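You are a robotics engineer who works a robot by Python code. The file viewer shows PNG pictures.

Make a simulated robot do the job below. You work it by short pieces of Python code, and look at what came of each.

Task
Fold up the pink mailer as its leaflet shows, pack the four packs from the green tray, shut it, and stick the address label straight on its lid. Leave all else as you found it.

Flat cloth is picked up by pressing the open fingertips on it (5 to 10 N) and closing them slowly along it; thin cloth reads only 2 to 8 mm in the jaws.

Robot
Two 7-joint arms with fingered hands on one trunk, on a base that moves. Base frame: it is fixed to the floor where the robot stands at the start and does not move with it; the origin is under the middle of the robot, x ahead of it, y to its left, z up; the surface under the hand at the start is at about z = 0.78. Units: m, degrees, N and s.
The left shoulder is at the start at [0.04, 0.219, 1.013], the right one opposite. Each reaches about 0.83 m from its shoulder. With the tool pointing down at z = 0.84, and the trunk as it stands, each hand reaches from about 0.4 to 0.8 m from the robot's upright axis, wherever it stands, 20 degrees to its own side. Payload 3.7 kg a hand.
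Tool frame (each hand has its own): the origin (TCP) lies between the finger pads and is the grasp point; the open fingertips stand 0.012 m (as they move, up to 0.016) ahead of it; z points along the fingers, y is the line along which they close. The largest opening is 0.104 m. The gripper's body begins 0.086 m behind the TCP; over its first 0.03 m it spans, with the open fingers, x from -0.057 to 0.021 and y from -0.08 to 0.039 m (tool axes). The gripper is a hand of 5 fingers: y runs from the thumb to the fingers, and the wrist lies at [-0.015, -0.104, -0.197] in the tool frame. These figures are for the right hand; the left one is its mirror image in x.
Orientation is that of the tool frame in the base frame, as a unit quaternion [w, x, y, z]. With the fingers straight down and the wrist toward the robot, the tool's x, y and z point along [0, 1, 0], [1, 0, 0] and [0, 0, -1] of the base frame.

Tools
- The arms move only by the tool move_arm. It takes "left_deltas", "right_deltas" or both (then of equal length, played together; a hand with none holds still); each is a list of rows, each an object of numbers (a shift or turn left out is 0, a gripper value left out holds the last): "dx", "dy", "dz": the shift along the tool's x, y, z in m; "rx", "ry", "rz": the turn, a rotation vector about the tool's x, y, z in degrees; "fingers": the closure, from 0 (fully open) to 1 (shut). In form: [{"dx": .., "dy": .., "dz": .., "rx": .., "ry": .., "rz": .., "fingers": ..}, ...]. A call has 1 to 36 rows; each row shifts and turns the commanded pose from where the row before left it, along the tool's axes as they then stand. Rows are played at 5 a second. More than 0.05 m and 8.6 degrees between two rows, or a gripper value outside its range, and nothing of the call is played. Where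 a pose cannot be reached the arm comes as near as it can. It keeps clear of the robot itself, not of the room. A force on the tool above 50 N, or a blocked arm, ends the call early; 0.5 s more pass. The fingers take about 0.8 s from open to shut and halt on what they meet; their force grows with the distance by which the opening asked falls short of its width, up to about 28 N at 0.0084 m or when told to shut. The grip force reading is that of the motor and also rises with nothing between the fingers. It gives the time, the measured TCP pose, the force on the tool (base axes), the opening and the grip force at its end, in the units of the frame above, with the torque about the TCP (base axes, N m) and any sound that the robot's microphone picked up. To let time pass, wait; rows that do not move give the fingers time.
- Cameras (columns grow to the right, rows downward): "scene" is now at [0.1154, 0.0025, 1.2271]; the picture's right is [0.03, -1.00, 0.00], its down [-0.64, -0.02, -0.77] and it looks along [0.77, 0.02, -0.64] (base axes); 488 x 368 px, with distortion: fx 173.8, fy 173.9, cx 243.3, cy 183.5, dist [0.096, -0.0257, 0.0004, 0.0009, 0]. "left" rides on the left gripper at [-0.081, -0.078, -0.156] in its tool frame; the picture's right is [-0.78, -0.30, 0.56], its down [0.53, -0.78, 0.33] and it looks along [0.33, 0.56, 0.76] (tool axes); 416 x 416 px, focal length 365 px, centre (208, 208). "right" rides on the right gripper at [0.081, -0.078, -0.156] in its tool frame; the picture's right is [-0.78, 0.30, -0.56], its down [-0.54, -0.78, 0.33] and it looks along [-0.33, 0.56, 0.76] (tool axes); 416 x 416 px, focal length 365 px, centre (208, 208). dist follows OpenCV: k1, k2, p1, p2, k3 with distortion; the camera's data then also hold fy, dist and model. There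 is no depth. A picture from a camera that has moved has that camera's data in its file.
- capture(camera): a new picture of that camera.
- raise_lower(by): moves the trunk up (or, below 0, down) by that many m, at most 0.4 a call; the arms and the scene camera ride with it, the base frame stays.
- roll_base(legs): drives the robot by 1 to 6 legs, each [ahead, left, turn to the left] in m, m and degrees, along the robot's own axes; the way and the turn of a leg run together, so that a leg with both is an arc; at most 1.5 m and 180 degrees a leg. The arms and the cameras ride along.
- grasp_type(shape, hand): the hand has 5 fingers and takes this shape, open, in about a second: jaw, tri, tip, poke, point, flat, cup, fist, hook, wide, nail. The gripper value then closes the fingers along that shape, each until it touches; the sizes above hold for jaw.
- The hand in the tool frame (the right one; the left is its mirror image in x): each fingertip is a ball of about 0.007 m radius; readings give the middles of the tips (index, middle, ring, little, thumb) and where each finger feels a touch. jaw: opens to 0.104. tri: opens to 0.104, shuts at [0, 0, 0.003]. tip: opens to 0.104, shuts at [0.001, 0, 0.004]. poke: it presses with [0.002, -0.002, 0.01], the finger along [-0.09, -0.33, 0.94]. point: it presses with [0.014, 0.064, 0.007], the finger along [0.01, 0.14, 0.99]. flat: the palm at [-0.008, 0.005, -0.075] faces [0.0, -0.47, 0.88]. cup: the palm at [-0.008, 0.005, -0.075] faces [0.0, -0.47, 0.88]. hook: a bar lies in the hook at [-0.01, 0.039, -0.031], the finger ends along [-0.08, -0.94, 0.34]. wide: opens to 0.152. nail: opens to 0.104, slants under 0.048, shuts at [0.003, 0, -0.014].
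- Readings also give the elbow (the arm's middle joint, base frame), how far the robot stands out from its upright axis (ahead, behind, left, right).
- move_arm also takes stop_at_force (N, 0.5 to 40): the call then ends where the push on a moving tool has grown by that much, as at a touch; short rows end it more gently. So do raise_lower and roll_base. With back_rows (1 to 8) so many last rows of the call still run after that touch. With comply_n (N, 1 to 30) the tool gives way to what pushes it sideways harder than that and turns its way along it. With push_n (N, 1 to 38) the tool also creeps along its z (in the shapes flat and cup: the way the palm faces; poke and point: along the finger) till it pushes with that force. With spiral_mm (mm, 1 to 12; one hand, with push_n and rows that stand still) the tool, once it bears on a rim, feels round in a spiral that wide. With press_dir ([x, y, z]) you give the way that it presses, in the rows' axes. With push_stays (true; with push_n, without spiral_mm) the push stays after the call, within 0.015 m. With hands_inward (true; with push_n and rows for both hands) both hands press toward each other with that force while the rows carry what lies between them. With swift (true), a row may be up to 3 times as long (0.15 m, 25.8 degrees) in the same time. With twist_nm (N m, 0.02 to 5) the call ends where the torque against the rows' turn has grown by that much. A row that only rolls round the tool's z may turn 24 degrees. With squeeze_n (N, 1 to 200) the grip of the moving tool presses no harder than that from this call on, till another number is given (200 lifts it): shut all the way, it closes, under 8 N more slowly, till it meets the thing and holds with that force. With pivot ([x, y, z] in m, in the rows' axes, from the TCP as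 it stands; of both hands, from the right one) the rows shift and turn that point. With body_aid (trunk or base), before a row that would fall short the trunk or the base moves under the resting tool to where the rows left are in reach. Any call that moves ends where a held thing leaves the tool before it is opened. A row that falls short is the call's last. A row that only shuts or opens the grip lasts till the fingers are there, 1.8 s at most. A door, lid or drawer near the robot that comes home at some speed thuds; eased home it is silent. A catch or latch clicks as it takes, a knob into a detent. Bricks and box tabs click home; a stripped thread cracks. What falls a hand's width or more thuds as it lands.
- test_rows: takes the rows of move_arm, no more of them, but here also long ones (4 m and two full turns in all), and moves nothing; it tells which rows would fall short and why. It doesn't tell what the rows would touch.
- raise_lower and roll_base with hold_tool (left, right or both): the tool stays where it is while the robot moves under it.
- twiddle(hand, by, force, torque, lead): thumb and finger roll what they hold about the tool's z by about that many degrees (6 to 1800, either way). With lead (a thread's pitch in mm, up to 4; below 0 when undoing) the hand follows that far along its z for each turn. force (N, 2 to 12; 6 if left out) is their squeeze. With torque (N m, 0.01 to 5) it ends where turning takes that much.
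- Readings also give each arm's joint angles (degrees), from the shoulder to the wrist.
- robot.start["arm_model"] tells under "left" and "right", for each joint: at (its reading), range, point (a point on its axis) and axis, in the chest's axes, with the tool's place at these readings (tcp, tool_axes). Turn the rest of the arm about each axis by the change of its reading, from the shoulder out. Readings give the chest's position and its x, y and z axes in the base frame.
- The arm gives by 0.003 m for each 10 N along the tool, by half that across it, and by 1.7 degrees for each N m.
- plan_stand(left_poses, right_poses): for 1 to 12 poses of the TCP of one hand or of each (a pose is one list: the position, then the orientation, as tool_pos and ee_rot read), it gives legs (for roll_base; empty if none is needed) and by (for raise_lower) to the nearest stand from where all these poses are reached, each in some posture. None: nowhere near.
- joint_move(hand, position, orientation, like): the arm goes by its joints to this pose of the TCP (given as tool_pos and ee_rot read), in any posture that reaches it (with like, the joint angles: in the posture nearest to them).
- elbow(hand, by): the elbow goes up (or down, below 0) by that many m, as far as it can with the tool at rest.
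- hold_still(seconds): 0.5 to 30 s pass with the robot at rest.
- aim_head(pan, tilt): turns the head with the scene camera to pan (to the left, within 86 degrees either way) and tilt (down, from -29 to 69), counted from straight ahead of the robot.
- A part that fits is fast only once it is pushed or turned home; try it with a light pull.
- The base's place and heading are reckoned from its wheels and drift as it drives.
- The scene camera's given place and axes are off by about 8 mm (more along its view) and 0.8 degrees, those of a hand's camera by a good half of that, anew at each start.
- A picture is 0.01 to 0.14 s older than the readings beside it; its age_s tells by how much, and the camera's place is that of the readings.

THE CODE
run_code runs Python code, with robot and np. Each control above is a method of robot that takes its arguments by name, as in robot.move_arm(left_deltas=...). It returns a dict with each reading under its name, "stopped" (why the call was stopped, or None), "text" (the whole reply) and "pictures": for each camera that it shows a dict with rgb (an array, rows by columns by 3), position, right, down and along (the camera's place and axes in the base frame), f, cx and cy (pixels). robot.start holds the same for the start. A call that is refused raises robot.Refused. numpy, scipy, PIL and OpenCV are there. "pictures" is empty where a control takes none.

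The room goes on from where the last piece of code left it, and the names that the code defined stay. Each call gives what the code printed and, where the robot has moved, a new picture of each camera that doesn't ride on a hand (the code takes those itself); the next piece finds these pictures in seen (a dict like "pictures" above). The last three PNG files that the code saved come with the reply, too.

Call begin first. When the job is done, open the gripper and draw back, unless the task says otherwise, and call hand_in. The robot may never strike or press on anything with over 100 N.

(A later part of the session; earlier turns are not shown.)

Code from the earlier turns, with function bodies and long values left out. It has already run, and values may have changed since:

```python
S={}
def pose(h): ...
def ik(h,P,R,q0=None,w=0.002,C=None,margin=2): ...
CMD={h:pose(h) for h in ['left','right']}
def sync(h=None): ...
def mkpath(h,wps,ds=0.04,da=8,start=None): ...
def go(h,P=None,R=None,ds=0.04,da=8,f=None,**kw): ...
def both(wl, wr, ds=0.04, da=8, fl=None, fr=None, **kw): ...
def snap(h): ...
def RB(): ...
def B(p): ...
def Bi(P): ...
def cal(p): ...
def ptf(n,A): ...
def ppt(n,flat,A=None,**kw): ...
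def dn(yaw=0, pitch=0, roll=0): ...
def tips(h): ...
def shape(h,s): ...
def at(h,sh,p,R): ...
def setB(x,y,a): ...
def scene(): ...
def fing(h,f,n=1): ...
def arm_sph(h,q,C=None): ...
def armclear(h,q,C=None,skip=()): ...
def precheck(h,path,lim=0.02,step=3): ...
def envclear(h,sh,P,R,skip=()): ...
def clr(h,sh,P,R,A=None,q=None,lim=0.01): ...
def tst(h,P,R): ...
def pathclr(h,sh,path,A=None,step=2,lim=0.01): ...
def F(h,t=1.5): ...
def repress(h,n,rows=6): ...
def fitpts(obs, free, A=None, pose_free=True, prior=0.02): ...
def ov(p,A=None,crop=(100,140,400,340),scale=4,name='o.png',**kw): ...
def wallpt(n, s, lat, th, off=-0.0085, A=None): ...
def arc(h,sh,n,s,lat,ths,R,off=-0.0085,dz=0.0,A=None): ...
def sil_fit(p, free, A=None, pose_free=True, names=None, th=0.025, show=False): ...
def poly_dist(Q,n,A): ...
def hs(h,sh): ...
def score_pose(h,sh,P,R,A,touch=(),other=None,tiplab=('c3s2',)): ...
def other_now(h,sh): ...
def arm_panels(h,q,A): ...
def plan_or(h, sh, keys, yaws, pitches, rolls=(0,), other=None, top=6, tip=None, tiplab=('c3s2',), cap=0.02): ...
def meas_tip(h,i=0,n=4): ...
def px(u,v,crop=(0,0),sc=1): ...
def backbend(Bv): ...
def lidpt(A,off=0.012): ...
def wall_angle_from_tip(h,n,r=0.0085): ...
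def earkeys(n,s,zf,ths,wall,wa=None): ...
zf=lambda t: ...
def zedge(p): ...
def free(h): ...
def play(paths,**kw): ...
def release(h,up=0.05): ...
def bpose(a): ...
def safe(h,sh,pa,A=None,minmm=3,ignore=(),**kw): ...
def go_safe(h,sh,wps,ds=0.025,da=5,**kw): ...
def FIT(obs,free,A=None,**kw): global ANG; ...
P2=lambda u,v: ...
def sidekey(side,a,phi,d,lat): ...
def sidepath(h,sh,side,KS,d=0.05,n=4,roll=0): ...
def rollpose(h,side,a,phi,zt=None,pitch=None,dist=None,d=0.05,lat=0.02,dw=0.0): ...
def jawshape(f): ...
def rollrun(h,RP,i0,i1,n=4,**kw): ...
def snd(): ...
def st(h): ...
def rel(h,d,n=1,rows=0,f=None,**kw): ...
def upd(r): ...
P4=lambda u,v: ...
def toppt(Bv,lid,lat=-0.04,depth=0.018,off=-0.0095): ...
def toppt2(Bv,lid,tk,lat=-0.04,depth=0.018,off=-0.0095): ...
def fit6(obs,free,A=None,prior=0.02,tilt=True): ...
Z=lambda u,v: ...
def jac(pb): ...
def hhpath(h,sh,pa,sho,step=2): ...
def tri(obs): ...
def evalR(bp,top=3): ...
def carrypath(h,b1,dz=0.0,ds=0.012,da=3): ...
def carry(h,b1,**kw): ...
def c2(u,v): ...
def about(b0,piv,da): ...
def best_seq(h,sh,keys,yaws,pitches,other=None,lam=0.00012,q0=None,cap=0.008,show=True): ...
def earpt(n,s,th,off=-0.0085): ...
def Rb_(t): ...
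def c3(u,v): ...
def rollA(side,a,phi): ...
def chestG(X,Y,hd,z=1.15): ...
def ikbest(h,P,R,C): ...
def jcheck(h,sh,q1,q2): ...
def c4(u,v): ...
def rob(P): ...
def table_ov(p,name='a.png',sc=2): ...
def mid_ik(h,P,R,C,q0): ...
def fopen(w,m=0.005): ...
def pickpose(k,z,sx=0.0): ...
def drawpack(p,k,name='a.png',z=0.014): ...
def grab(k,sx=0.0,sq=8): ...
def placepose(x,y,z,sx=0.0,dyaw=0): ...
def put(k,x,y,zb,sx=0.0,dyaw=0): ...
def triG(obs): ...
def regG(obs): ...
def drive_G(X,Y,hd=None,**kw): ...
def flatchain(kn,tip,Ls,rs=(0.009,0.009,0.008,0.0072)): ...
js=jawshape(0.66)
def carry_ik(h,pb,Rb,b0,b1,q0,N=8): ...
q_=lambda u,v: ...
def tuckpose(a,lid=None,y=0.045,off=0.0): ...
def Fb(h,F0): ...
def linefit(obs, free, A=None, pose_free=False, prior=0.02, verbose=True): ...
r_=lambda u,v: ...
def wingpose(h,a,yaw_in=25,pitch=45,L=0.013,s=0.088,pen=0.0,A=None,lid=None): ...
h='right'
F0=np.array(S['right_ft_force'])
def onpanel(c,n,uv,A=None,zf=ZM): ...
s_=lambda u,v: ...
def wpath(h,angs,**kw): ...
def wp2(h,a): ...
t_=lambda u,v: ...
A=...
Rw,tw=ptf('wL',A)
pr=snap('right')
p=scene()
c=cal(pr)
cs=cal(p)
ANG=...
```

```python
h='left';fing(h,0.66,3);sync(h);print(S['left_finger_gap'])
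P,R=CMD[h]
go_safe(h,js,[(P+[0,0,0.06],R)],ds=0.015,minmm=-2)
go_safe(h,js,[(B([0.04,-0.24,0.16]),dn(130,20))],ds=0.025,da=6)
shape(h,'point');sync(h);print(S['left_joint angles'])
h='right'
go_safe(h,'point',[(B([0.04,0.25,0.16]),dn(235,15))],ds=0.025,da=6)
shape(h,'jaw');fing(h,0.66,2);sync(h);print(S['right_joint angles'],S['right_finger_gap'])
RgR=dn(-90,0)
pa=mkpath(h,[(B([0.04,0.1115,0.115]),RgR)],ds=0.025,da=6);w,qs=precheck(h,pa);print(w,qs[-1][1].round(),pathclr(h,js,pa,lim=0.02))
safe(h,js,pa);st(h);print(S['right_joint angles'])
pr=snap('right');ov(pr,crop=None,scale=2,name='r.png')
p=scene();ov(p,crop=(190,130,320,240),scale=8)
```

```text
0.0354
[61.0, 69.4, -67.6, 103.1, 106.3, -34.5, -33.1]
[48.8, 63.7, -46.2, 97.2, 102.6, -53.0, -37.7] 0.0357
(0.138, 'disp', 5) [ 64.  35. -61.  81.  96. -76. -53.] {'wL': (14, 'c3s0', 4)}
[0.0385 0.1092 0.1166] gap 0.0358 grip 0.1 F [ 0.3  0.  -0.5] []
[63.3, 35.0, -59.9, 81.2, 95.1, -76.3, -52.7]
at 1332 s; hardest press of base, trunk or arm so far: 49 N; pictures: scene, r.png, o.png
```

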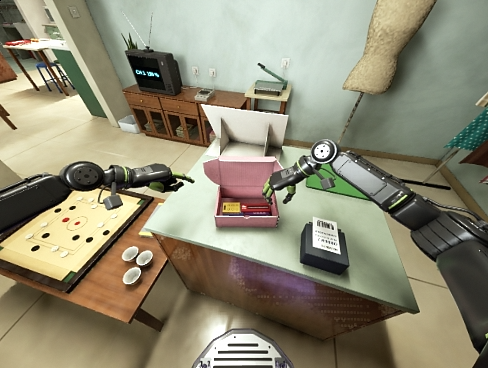

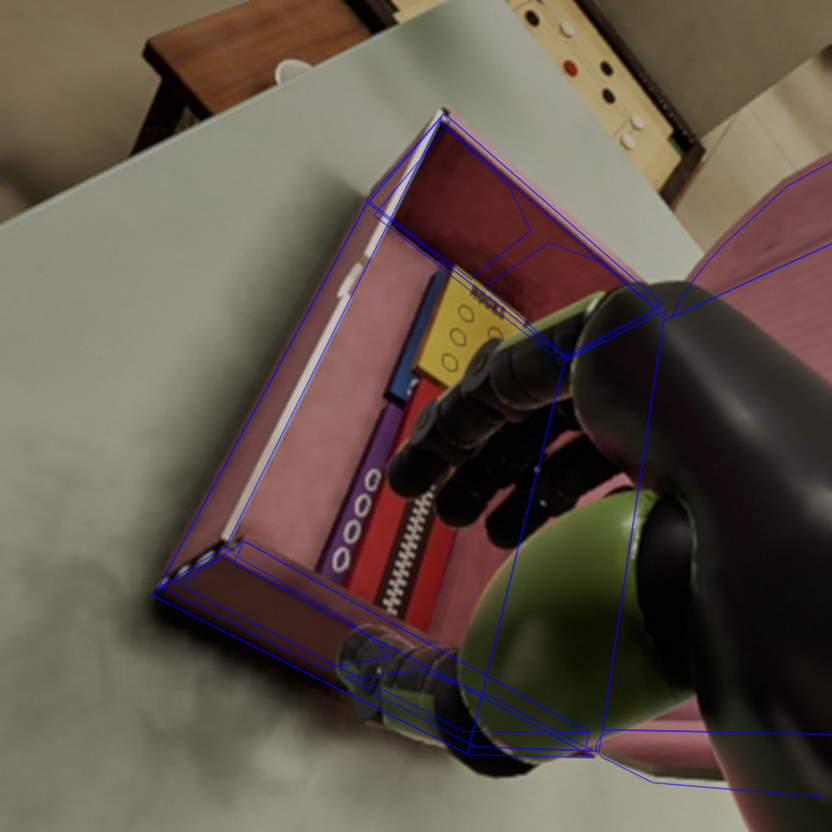

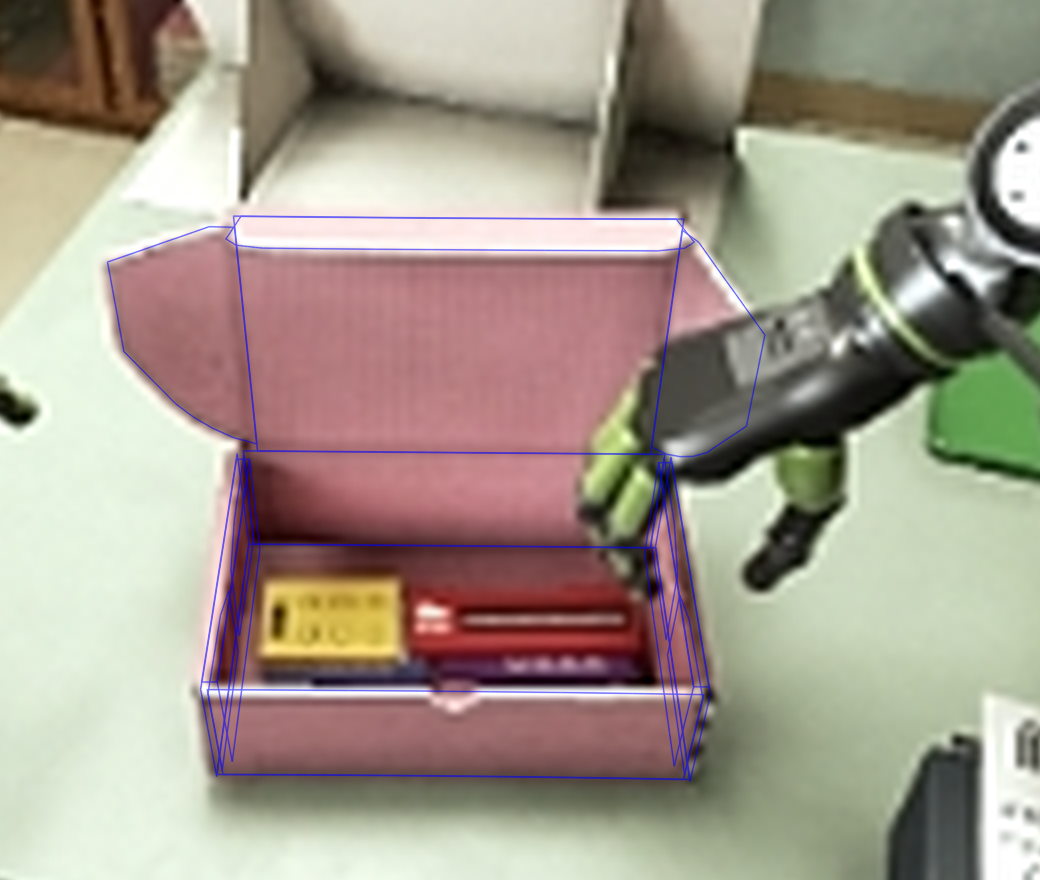

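```python
h='right'
r=play({h:mkpath(h,[(B([0.04,0.1105,0.049]),RgR)],ds=0.008)},stop_at_force=3,quiet=True);print(S['stopped']);st(h)
upd(robot.move_arm(right_deltas=[{'fingers':0.85}]*2,squeeze_n=24))
upd(robot.move_arm(right_deltas=[{'fingers':1.0}]*3,squeeze_n=24));st(h);print(Bi(tips(h)).round(4))
h='left';print(S['left_fingertips'][0])
(P,R),tip,A=wingpose(h,0,pitch=35)
Ppre=P+RB()@[-0.005,-0.022,0]
pa=mkpath(h,[(Ppre+RB()@[0.02,-0.03,0.02],R),(Ppre,R)],ds=0.02,da=5)
w,qs=precheck(h,pa);print(w,qs[-1][1].round(),pathclr(h,'point',pa,lim=0.02))
safe(h,'point',pa);print(S['left_joint angles'],S['left_fingertips'][0],Bi(tips(h))[0].round(4),tip.round(4))
pl=snap('left');ov(pl,crop=None,scale=2,name='l.png');F0=np.array(S['left_ft_force']);print(F0)
p=scene();ov(p,crop=(190,130,320,240),scale=8)
```

```text
None
[0.0414 0.1124 0.0472] gap 0.0358 grip 0.1 F [ 0.2  0.  -0.4] []
[0.0415 0.1124 0.0469] gap 0.0068 grip 23.7 F [-0.4  0.3  0.7] []
[[ 0.0469  0.1025  0.0423]
 [ 0.0305  0.1024  0.0436]
 [ 0.0148  0.1044  0.0472]
 [-0.0004  0.1037  0.0599]
 [ 0.0429  0.1218  0.0449]]
[-0.0142, 0.0626, -0.0006]
(0.16, 'table', 8) [ 34.  48. -41.  93.  46. -21.  11.] {}
[40.4, 52.1, -51.7, 93.9, 38.1, -17.2, 24.9] [-0.0142, 0.0626, -0.0006] [-0.1034 -0.1914  0.1486] [-0.0994 -0.1693  0.1468]
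[-0.3  0.  -0.6]
at 1341 s; hardest press of base, trunk or arm so far: 49 N; pictures: scene, l.png, o.png
```

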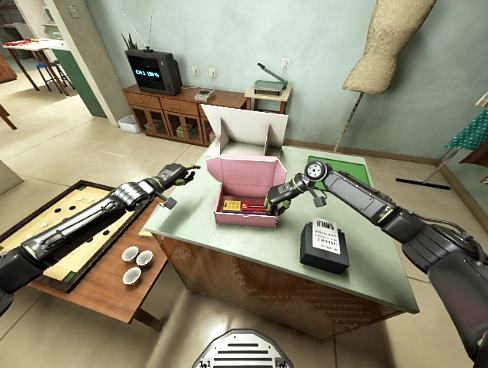

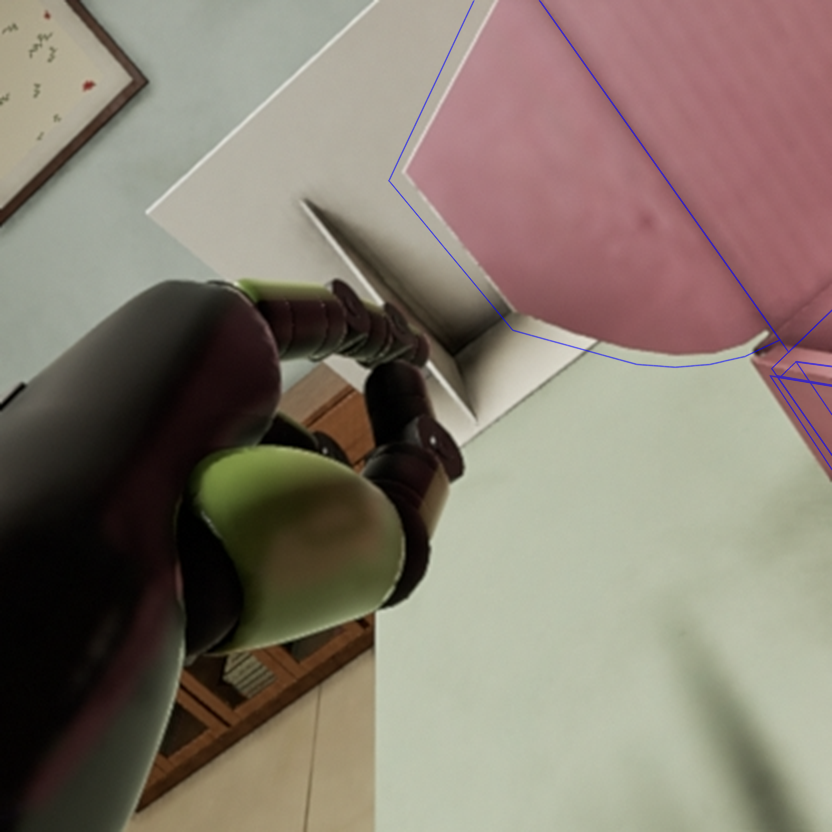

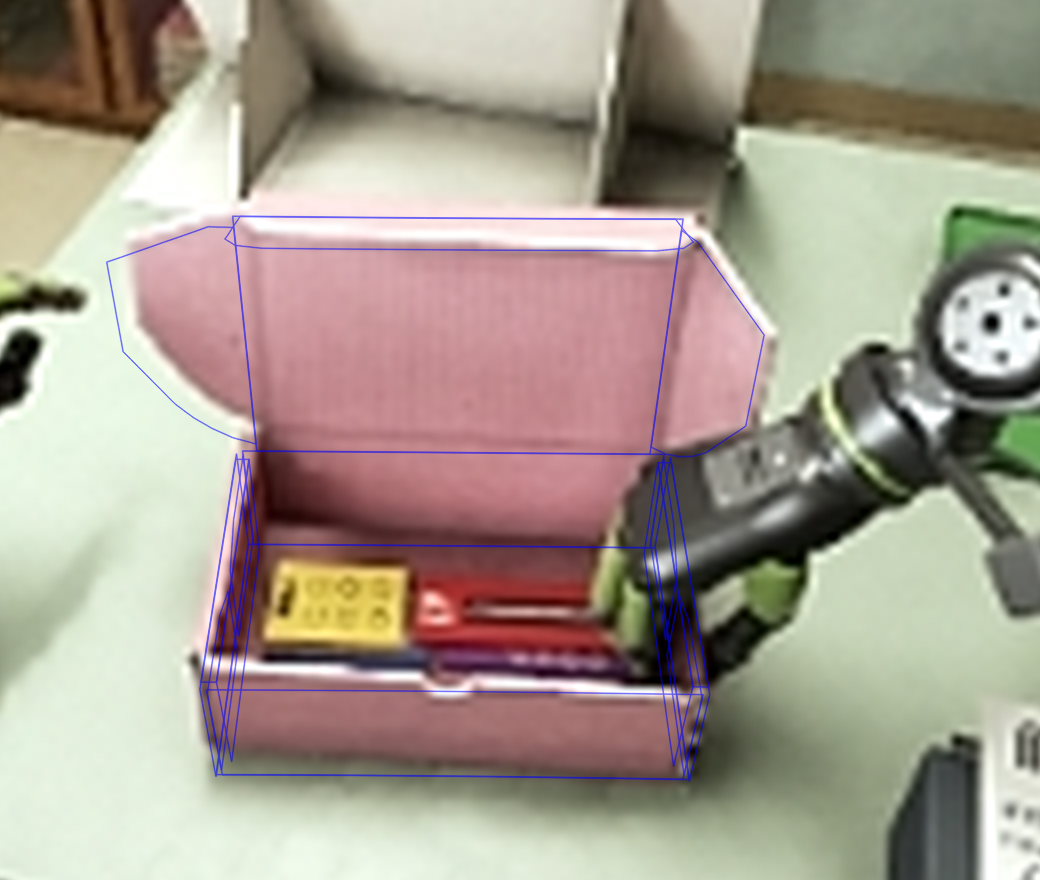

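```python
c=cal(pl);cs=cal(p)
ANG=linefit([(c,'wR',(-0.1455-0.117,-0.167),None,r_(404,173)),(c,'wR',(-0.1455-0.064,-0.1667),None,r_(511,312)),(c,'wR',(-0.1505,-0.1045),None,r_(768,331)),
 (cs,'wR',(-0.2625,-0.167),None,t_(126,240)),(cs,'wL',(-0.2625,0.167),None,t_(776,342)),(cs,'lid',(-0.2895,-0.1045),None,t_(252,194)),(cs,'lid',(-0.2895,0.1045),None,t_(700,214)),(cs,'F',(0.1455,0.112),None,t_(700,696)),(cs,'F',(0.1455,-0.112),None,t_(202,660)),(cs,'F',(0.074,-0.112),None,t_(213,746)),(cs,'F',(0.074,0.112),None,t_(686,778))],['lid'],pose_free=True)
(P,R),tip,A=wingpose(h,0,pitch=35,s=0.096)
go(h,P+RB()@[-0.004,-0.012,0],R,ds=0.008,quiet=True)
def wp3(h,a): return wingpose(h,a,pitch=35,s=np.interp(a,[0,90],[0.096,0.080]),pen=np.interp(a,[0,30],[0.0,0.003]))[0]
play({h:mkpath(h,[wp3(h,0)],ds=0.004)},stop_at_force=3,quiet=True);print(S['stopped'],Fb(h,F0),S.get('left_touch'))
for a in (15,30,45):
    play({h:mkpath(h,[wp3(h,a-7),wp3(h,a)],ds=0.004,da=2)},stop_at_force=6,quiet=True);print(a,S['stopped'],Fb(h,F0),S.get('left_touch'))
    if S['stopped']:break
pl=snap('left');ov(pl,dict(ANG,wR=a),crop=None,scale=2,name='l.png')
p=scene();ov(p,dict(ANG,wR=a),crop=(190,130,320,240),scale=8)
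```

```text
pose [-0.1226, -0.0238, 192.506] {'lid': -2.1} res [-4.2 -1.1 -0.6 -0.7 -0.2 -4.2  0.5  0.4 -0.7 -1.5 -0.2  1.5 -0.5  1.
 -0.6 -0.2  0.8  1.7  2.   1.5 -2.   0.5]
None [-1.2  0.4  0.7] None
15 None [-1.1 -2.3  1.8] [[-0.0185, 0.0599, -0.0078], None, None, None, None]
30 None [-1.9 -3.7  1.8] [[-0.0195, 0.0612, -0.0082], None, None, None, None]
45 None [-1.  -2.6  1.1] [[-0.0187, 0.0609, -0.0079], None, None, None, None]
at 1349 s; hardest press of base, trunk or arm so far: 49 N; pictures: scene, l.png, o.png
```

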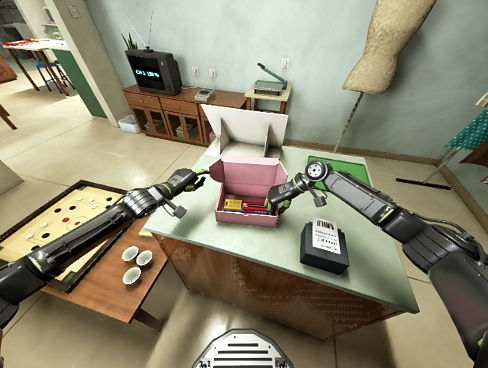

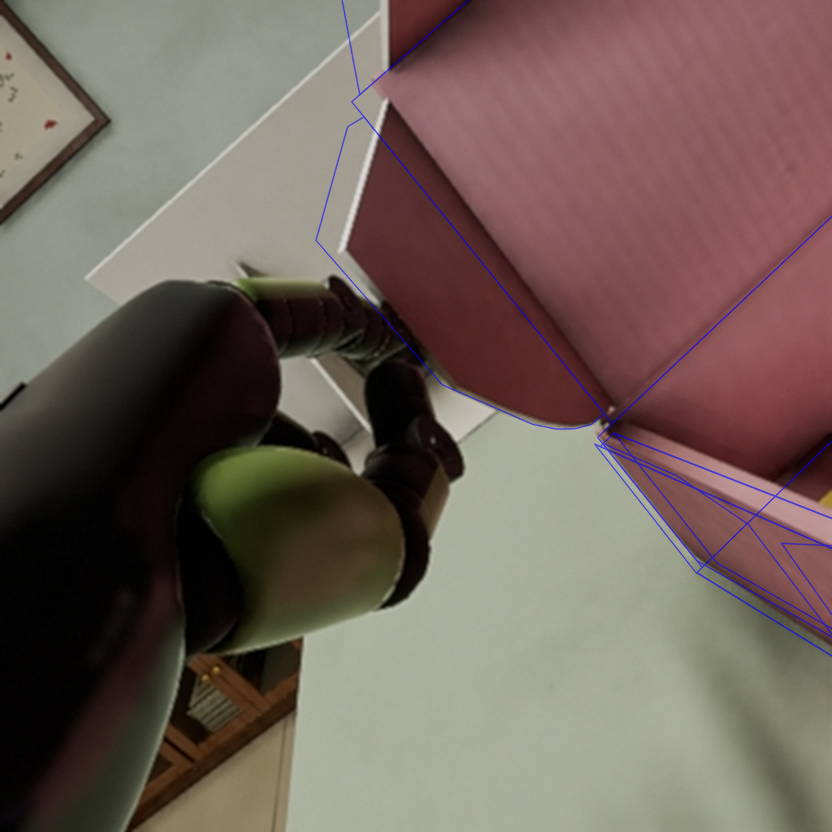

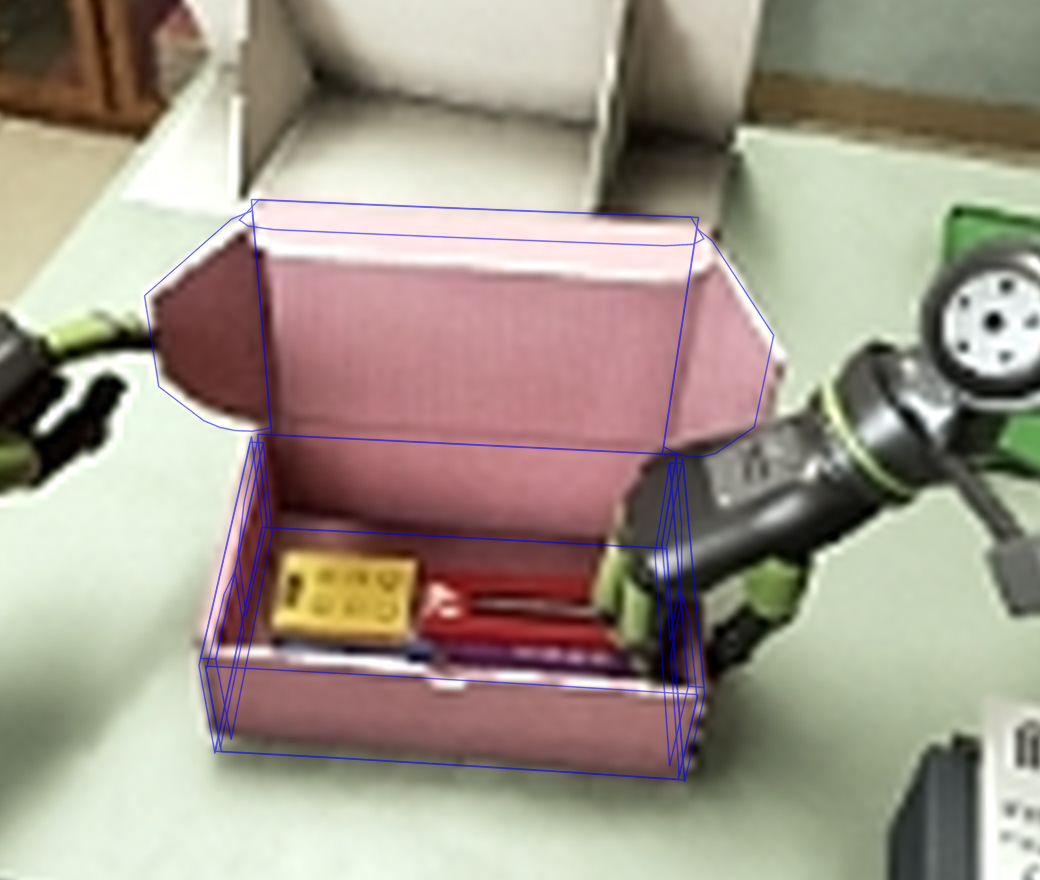

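```python
for a in (60,75,90):
    play({h:mkpath(h,[wp3(h,a-7),wp3(h,a)],ds=0.004,da=2)},stop_at_force=6,quiet=True);print(a,S['stopped'],Fb(h,F0),S.get('left_touch'))
    if S['stopped']:break
rel(h,[0,0.003,0],n=2,rows=2);print(Fb(h,F0),S.get('left_touch'))
pl=snap('left');ov(pl,dict(ANG,wR=a),crop=None,scale=2,name='l0.png')
rel(h,[-0.003,-0.03,0.003],n=8);print(Fb(h,F0),S.get('left_touch'))
rel(h,[0.02,-0.03,0.01],n=2)
ANG['wR']=59.
pl=snap('left');ov(pl,crop=None,scale=2,name='l.png')
p=scene();ov(p,crop=(190,130,320,240),scale=8)
```

```text
60 None [-1.5 -0.9  1.8] [[-0.0198, 0.0614, -0.0085], None, None, None, None]
75 None [-2.2 -2.9  1.3] [[-0.0193, 0.0643, -0.0002], None, None, None, None]
90 None [-0.6 -1.2  0.6] [[-0.0172, 0.0678, 0.0067], None, None, None, None]
[-0.8 -1.7  0.1] [[-0.0184, 0.0684, 0.0047], None, None, None, None]
[-1.2 -0.7  0.8] None
at 1358 s; hardest press of base, trunk or arm so far: 49 N; pictures: scene, l0.png, l.png, o.png
```

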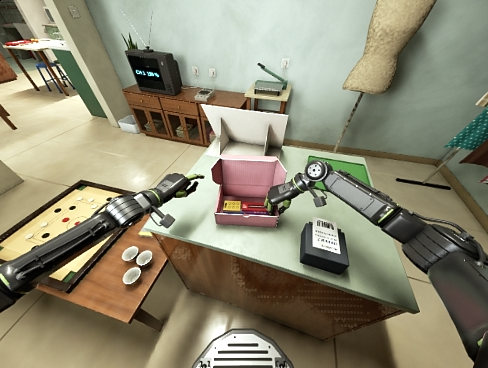

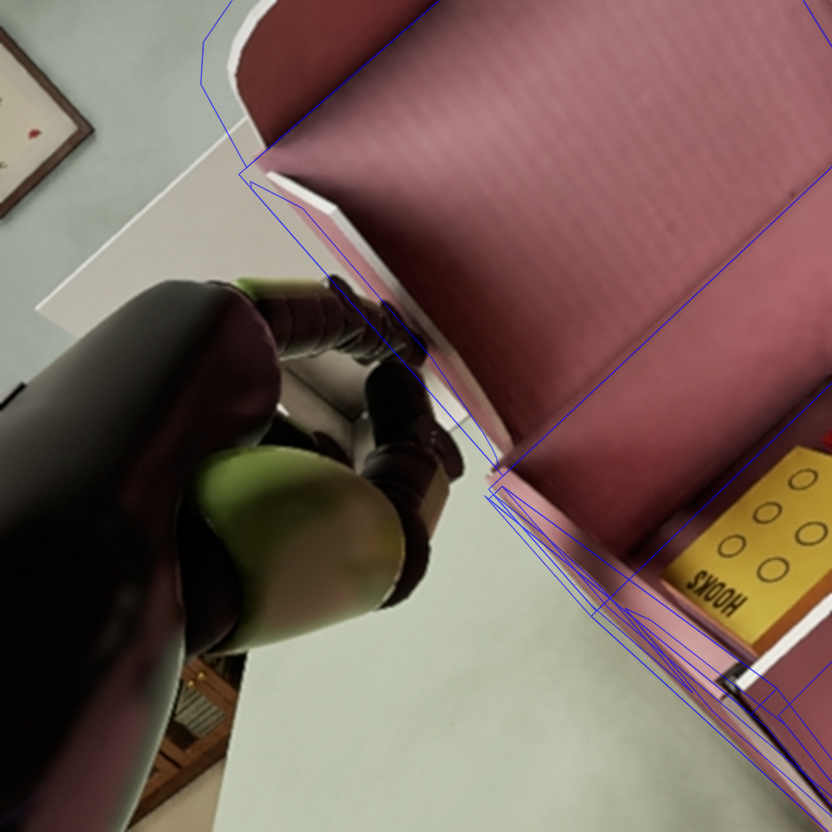

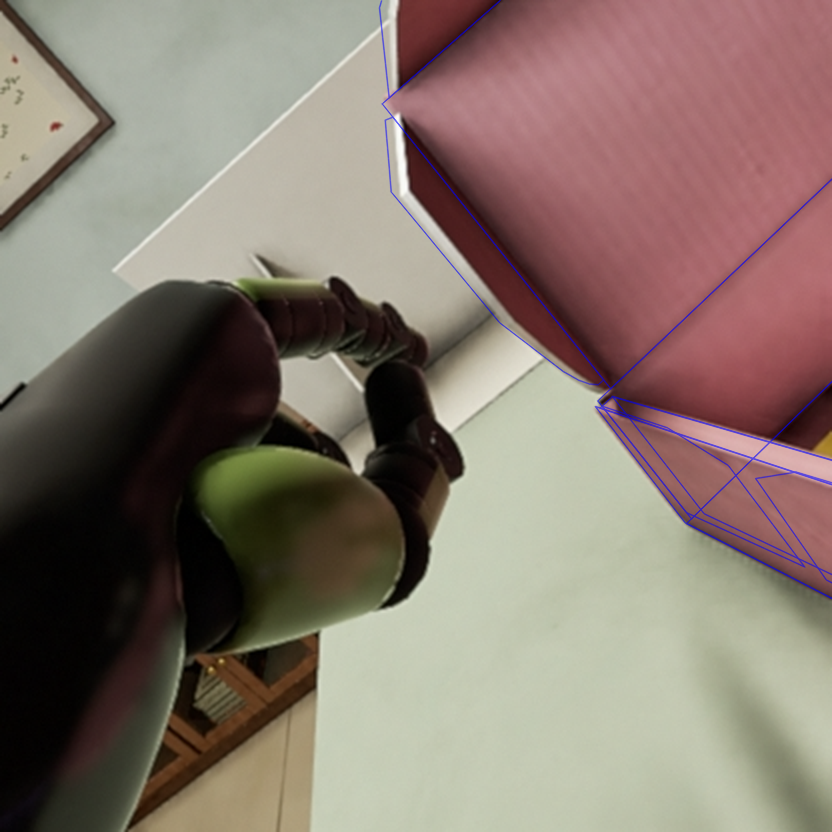

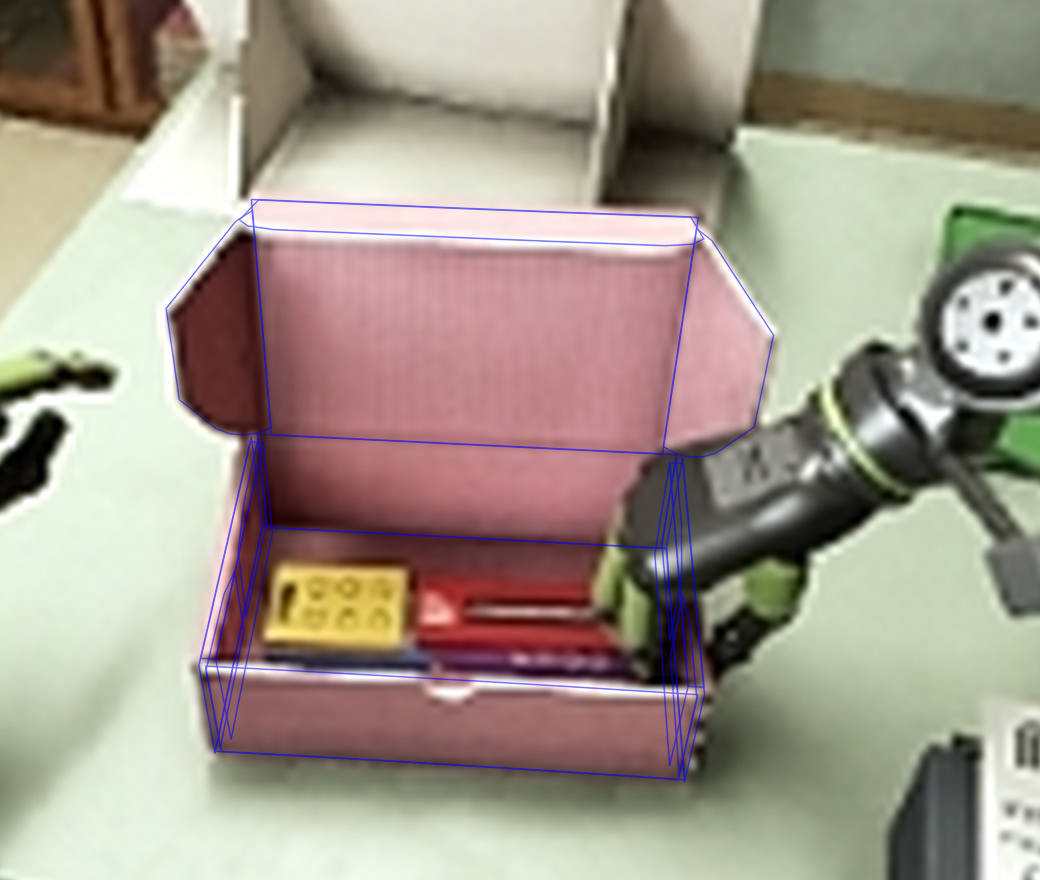

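```python
h='right';fing(h,0.66,3);sync(h);print(S['right_finger_gap'])
P,R=CMD[h]
go_safe(h,js,[(P+[0,0,0.062],R)],ds=0.015,minmm=-2)
go_safe(h,js,[(B([0.06,0.25,0.17]),dn(235,15))],ds=0.025,da=6)
shape(h,'point');sync(h);print(S['right_joint angles'])
def clamppose(h,th,a,s=0.112,w=0.032,yaw_in=35,pitch=25,pen=0.0):
    # th: lid angle from the vertical
    sg=1 if h=='right' else -1;n='wL' if sg>0 else 'wR';A=dict(ANG,lid=th+90-ANG['B'],wL=a,wR=a)
    tip=ppt(n,[-0.1455-s,sg*(0.1045+w),-0.007+pen],A)
    return at(h,'point',tip,dn(180+sg*yaw_in,pitch)),tip,A
for yw,pt in ((35,25),(45,20),(30,15)):
  print(yw,pt)
  for h in ('right','left'):
    q=S[h+'_joint angles']
    for th,a in ((-4,60),(-4,97),(25,97),(40,95),(57,92)):
        (P,R),tip,A=clamppose(h,th,a,yaw_in=yw,pitch=pt);q,e1,e2=ik(h,P,R,q0=q,w=0.02)
        print('  ',h,th,a,tip.round(3),q.round().tolist(),round(e1,4),armclear(h,q),clr(h,'point',P,R,A,q,lim=0.012))
```

```text
0.0364
[44.3, 69.7, -44.0, 107.0, 98.8, -48.3, -28.4]
35 25
   right -4 60 [-0.062  0.128  0.186] [39.0, 48.0, -37.0, 105.0, 53.0, -45.0, 8.0] 0.0 (0.146, 'disp') {'wL': (-2, 'c3s1')}
   right -4 97 [-0.052  0.109  0.187] [38.0, 46.0, -37.0, 108.0, 48.0, -47.0, 12.0] 0.0 (0.139, 'disp') {'wL': (-2, 'c3s2')}
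   right 25 97 [-0.     0.109  0.161] [27.0, 49.0, -35.0, 118.0, 41.0, -45.0, 18.0] 0.0 (0.121, 'disp') {'tuck': (9, 'c3s1'), 'wL': (-2, 'c3s2')}
   right 40 95 [0.02  0.11  0.138] [21.0, 50.0, -34.0, 120.0, 37.0, -42.0, 20.0] 0.0 (0.097, 'disp') {'tuck': (10, 'c3s1'), 'wL': (-2, 'c3s2')}
   right 57 92 [0.034 0.112 0.107] [15.0, 50.0, -34.0, 120.0, 32.0, -38.0, 20.0] 0.0 (0.066, 'disp') {'lid': (10, 'c3s1'), 'tuck': (12, 'c3s1'), 'wL': (-2, 'c3s2')}
   left -4 60 [-0.062 -0.128  0.186] [50.0, 48.0, -50.0, 96.0, 67.0, -38.0, -2.0] 0.0 (0.226, 'table') {'wR': (-2, 'c3s1')}
   left -4 97 [-0.052 -0.109  0.187] [49.0, 47.0, -50.0, 100.0, 62.0, -39.0, 3.0] 0.0 (0.226, 'table') {'wR': (-2, 'c3s2')}
   left 25 97 [-0.    -0.109  0.161] [39.0, 53.0, -47.0, 110.0, 54.0, -37.0, 10.0] 0.0 (0.2, 'table') {'tuck': (9, 'c3s1'), 'wR': (-2, 'c3s2')}
   left 40 95 [ 0.02  -0.11   0.138] [34.0, 54.0, -47.0, 113.0, 50.0, -34.0, 12.0] 0.0 (0.177, 'table') {'tuck': (10, 'c3s1'), 'wR': (-2, 'c3s2')}
   left 57 92 [ 0.034 -0.112  0.107] [29.0, 55.0, -47.0, 113.0, 46.0, -30.0, 13.0] 0.0 (0.146, 'table') {'lid': (10, 'c3s1'), 'tuck': (12, 'c3s1'), 'wR': (-2, 'c3s2')}
45 20
   right -4 60 [-0.062  0.128  0.186] [51.0, 51.0, -48.0, 96.0, 76.0, -45.0, -10.0] 0.0 (0.169, 'disp') {'wL': (-2, 'c3s1')}
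   right -4 97 [-0.052  0.109  0.187] [51.0, 50.0, -49.0, 99.0, 72.0, -45.0, -5.0] 0.0 (0.166, 'disp') {'wL': (-3, 'c3s2')}
   right 25 97 [-0.     0.109  0.161] [43.0, 56.0, -48.0, 110.0, 64.0, -41.0, 3.0] 0.0 (0.13, 'disp') {'tuck': (9, 'c3s1'), 'wL': (-3, 'c3s2')}
   right 40 95 [0.02  0.11  0.138] [38.0, 58.0, -48.0, 113.0, 60.0, -38.0, 5.0] 0.0 (0.106, 'disp') {'tuck': (10, 'c3s1'), 'wL': (-3, 'c3s2')}
   right 57 92 [0.034 0.112 0.107] [33.0, 58.0, -49.0, 114.0, 56.0, -34.0, 6.0] 0.0 (0.075, 'disp') {'lid': (9, 'c3s1'), 'wL': (-3, 'c3s2')}
   left -4 60 [-0.062 -0.128  0.186] [50.0, 41.0, -40.0, 86.0, 81.0, -54.0, -25.0] 0.0 (0.234, 'table') {'wR': (-2, 'c3s1')}
   left -4 97 [-0.052 -0.109  0.187] [50.0, 41.0, -41.0, 90.0, 77.0, -53.0, -21.0] 0.0 (0.235, 'table') {'wR': (-3, 'c3s2')}
   left 25 97 [-0.    -0.109  0.161] [41.0, 48.0, -40.0, 102.0, 74.0, -49.0, -16.0] 0.0 (0.208, 'table') {'tuck': (9, 'c3s1'), 'wR': (-3, 'c3s2')}
   left 40 95 [ 0.02  -0.11   0.138] [36.0, 50.0, -40.0, 105.0, 73.0, -45.0, -15.0] 0.0 (0.186, 'table') {'tuck': (10, 'c3s1'), 'wR': (-3, 'c3s2')}
   left 57 92 [ 0.034 -0.112  0.107] [31.0, 51.0, -40.0, 106.0, 72.0, -41.0, -17.0] 0.0 (0.155, 'table') {'lid': (9, 'c3s1'), 'wR': (-3, 'c3s2')}
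30 15
   right -4 60 [-0.062  0.128  0.186] [49.0, 46.0, -44.0, 106.0, 50.0, -59.0, 19.0] 0.0 (0.168, 'disp') {'wL': (-2, 'c3s1')}
   right -4 97 [-0.052  0.109  0.187] [49.0, 45.0, -44.0, 108.0, 47.0, -62.0, 23.0] 0.0 (0.162, 'disp') {'tuck': (8, 'c3s0'), 'wL': (-2, 'c3s2')}
   right 25 97 [-0.     0.109  0.161] [40.0, 49.0, -44.0, 119.0, 41.0, -61.0, 29.0] 0.0 (0.139, 'disp') {'tuck': (5, 'c3s0'), 'wL': (-3, 'c3s1')}
   right 40 95 [0.02  0.11  0.138] [35.0, 51.0, -44.0, 122.0, 37.0, -58.0, 32.0] 0.0 (0.116, 'disp') {'lid': (10, 'c3s1'), 'tuck': (6, 'c3s0'), 'wL': (-3, 'c3s1')}
   right 57 92 [0.034 0.112 0.107] [29.0, 52.0, -45.0, 123.0, 32.0, -54.0, 33.0] 0.0 (0.085, 'disp') {'lid': (5, 'c3s1'), 'tuck': (8, 'c3s0'), 'wL': (-2, 'c3s1')}
   left -4 60 [-0.062 -0.128  0.186] [56.0, 45.0, -51.0, 98.0, 60.0, -54.0, 10.0] 0.0 (0.242, 'table') {'wR': (-2, 'c3s1')}
   left -4 97 [-0.052 -0.109  0.187] [55.0, 44.0, -51.0, 101.0, 56.0, -55.0, 14.0] 0.0 (0.243, 'table') {'tuck': (8, 'c3s0'), 'wR': (-2, 'c3s2')}
   left 25 97 [-0.    -0.109  0.161] [47.0, 50.0, -51.0, 112.0, 51.0, -53.0, 21.0] 0.0 (0.217, 'table') {'tuck': (5, 'c3s0'), 'wR': (-3, 'c3s1')}
   left 40 95 [ 0.02  -0.11   0.138] [43.0, 52.0, -51.0, 116.0, 47.0, -51.0, 23.0] 0.0 (0.194, 'table') {'lid': (10, 'c3s1'), 'tuck': (6, 'c3s0'), 'wR': (-3, 'c3s1')}
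   left 57 92 [ 0.034 -0.112  0.107] [37.0, 53.0, -51.0, 116.0, 42.0, -47.0, 24.0] 0.0 (0.163, 'table') {'lid': (5, 'c3s1'), 'tuck': (8, 'c3s0'), 'wR': (-2, 'c3s1')}
at 1365 s; hardest press of base, trunk or arm so far: 49 N; pictures: scene
```

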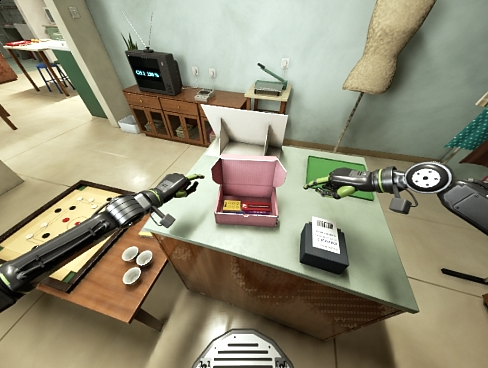

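```python
CK=dict(yaw_in=45,pitch=22)
th0=ANG['lid']+ANG['B']-90;print(th0)
for h in ('right','left'):
    (P,R),tip,A=clamppose(h,th0,60,pen=-0.014,**CK);sg=1 if h=='right' else -1
    go_safe(h,'point',[(P+RB()@[0.02,sg*0.04,0.0],R),(P,R)],ds=0.02,da=5);print(h,S[h+'_joint angles'],Bi(tips(h))[0].round(4),tip.round(4))
pl=snap('left');ov(pl,crop=None,scale=2,name='l.png');pr=snap('right');ov(pr,crop=None,scale=2,name='r.png')
F0l=np.array(S['left_ft_force']);F0r=np.array(S['right_ft_force'])
p=scene();ov(p,crop=(190,130,320,240),scale=8)
```

```text
-4.72710786458606
right [52.4, 52.8, -50.1, 94.0, 82.2, -41.5, -15.2] [-0.0694  0.1398  0.1861] [-0.0701  0.14    0.1859]
left [70.7, 51.4, -74.4, 84.9, 102.8, -34.0, -29.6] [-0.0685 -0.1407  0.1859] [-0.0701 -0.14    0.1859]
at 1370 s; hardest press of base, trunk or arm so far: 49 N; pictures: scene, l.png, r.png, o.png
```

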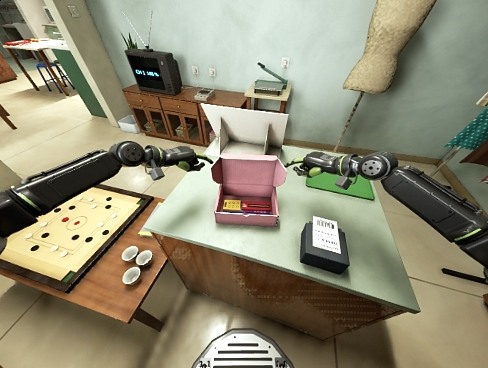

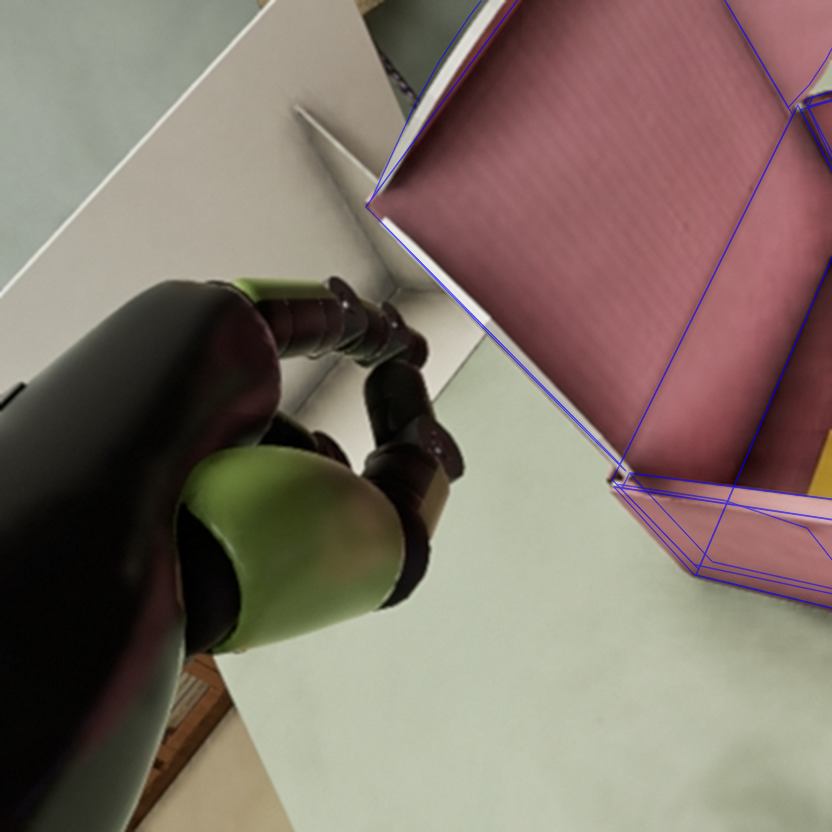

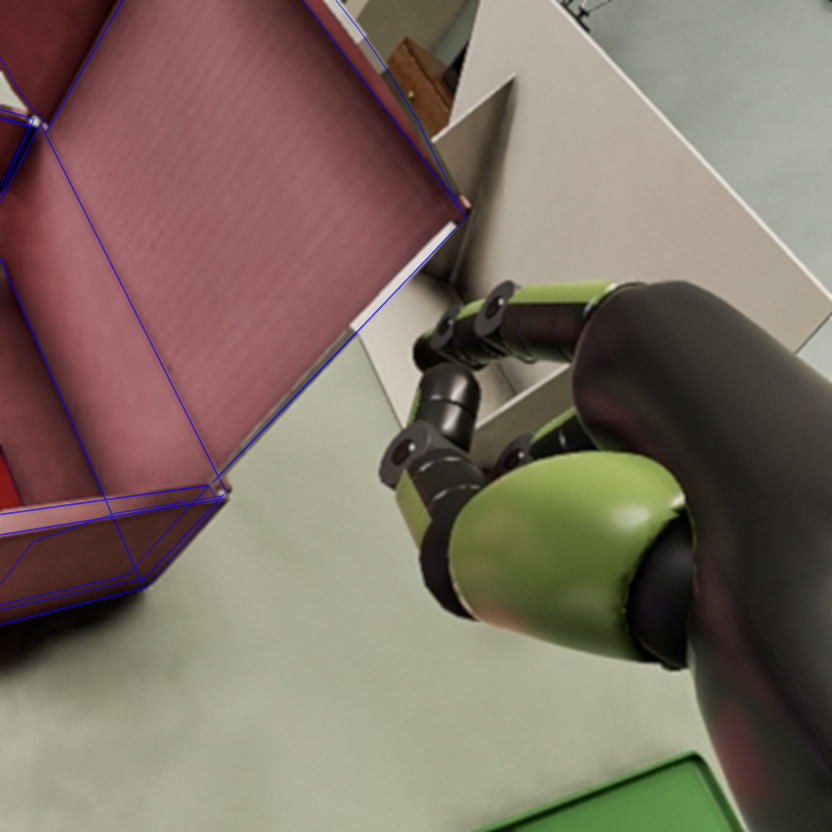

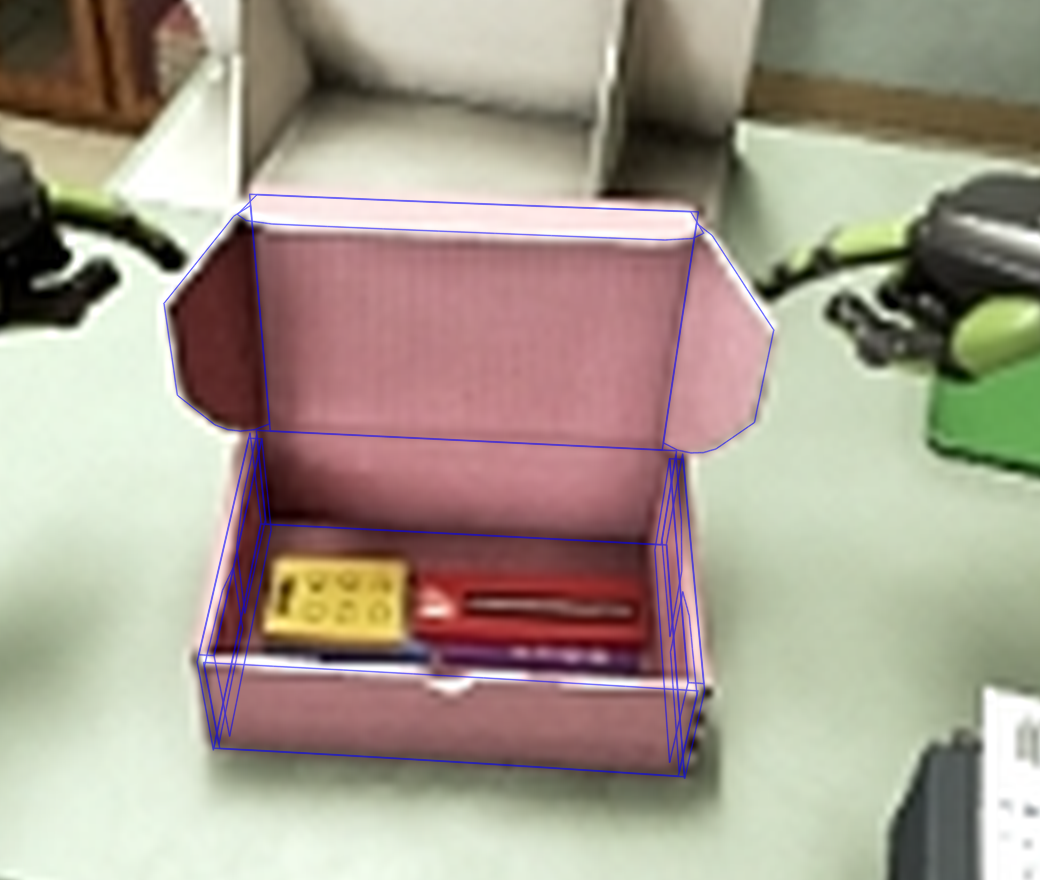

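```python
def clamp_to(keys,ds=0.004,**kw):
    wl=[clamppose('left',th,a,**dict(CK,**k))[0] for th,a,k in keys];wr=[clamppose('right',th,a,**dict(CK,**k))[0] for th,a,k in keys]
    both(wl,wr,ds=ds,da=2,quiet=True,**kw)
    print('stop',S['stopped'],'L',Fb('left',F0l),Bi(tips('left'))[0].round(4),(S.get('left_touch') or [None])[0],'R',Fb('right',F0r),Bi(tips('right'))[0].round(4),(S.get('right_touch') or [None])[0],snd())
def look(A,tag=''):
    global pl,pr,p
    pl=snap('left');pr=robot.capture(camera='right')['pictures']['right'];pr['tool']=pose('right');pr['hand']='right'
    ov(pl,A,crop=None,scale=2,name='l.png');ov(pr,A,crop=None,scale=2,name='r.png');p=scene();ov(p,A,crop=(190,130,320,240),scale=8)
clamp_to([(th0,60,{}),(th0,72,{}),(th0,85,{}),(th0,97,dict(pen=0.001))],stop_at_force=8)
look(dict(ANG,wL=96,wR=96))
```

```text
stop None L [-0.5 -3.9 -1.2] [-0.0567 -0.1108  0.1874] [-0.0179, 0.0667, 0.0066] R [0.  3.  0.1] [-0.0546  0.1113  0.1862] [0.0178, 0.0661, 0.0056] []
at 1373 s; hardest press of base, trunk or arm so far: 49 N; pictures: scene, l.png, r.png, o.png
```

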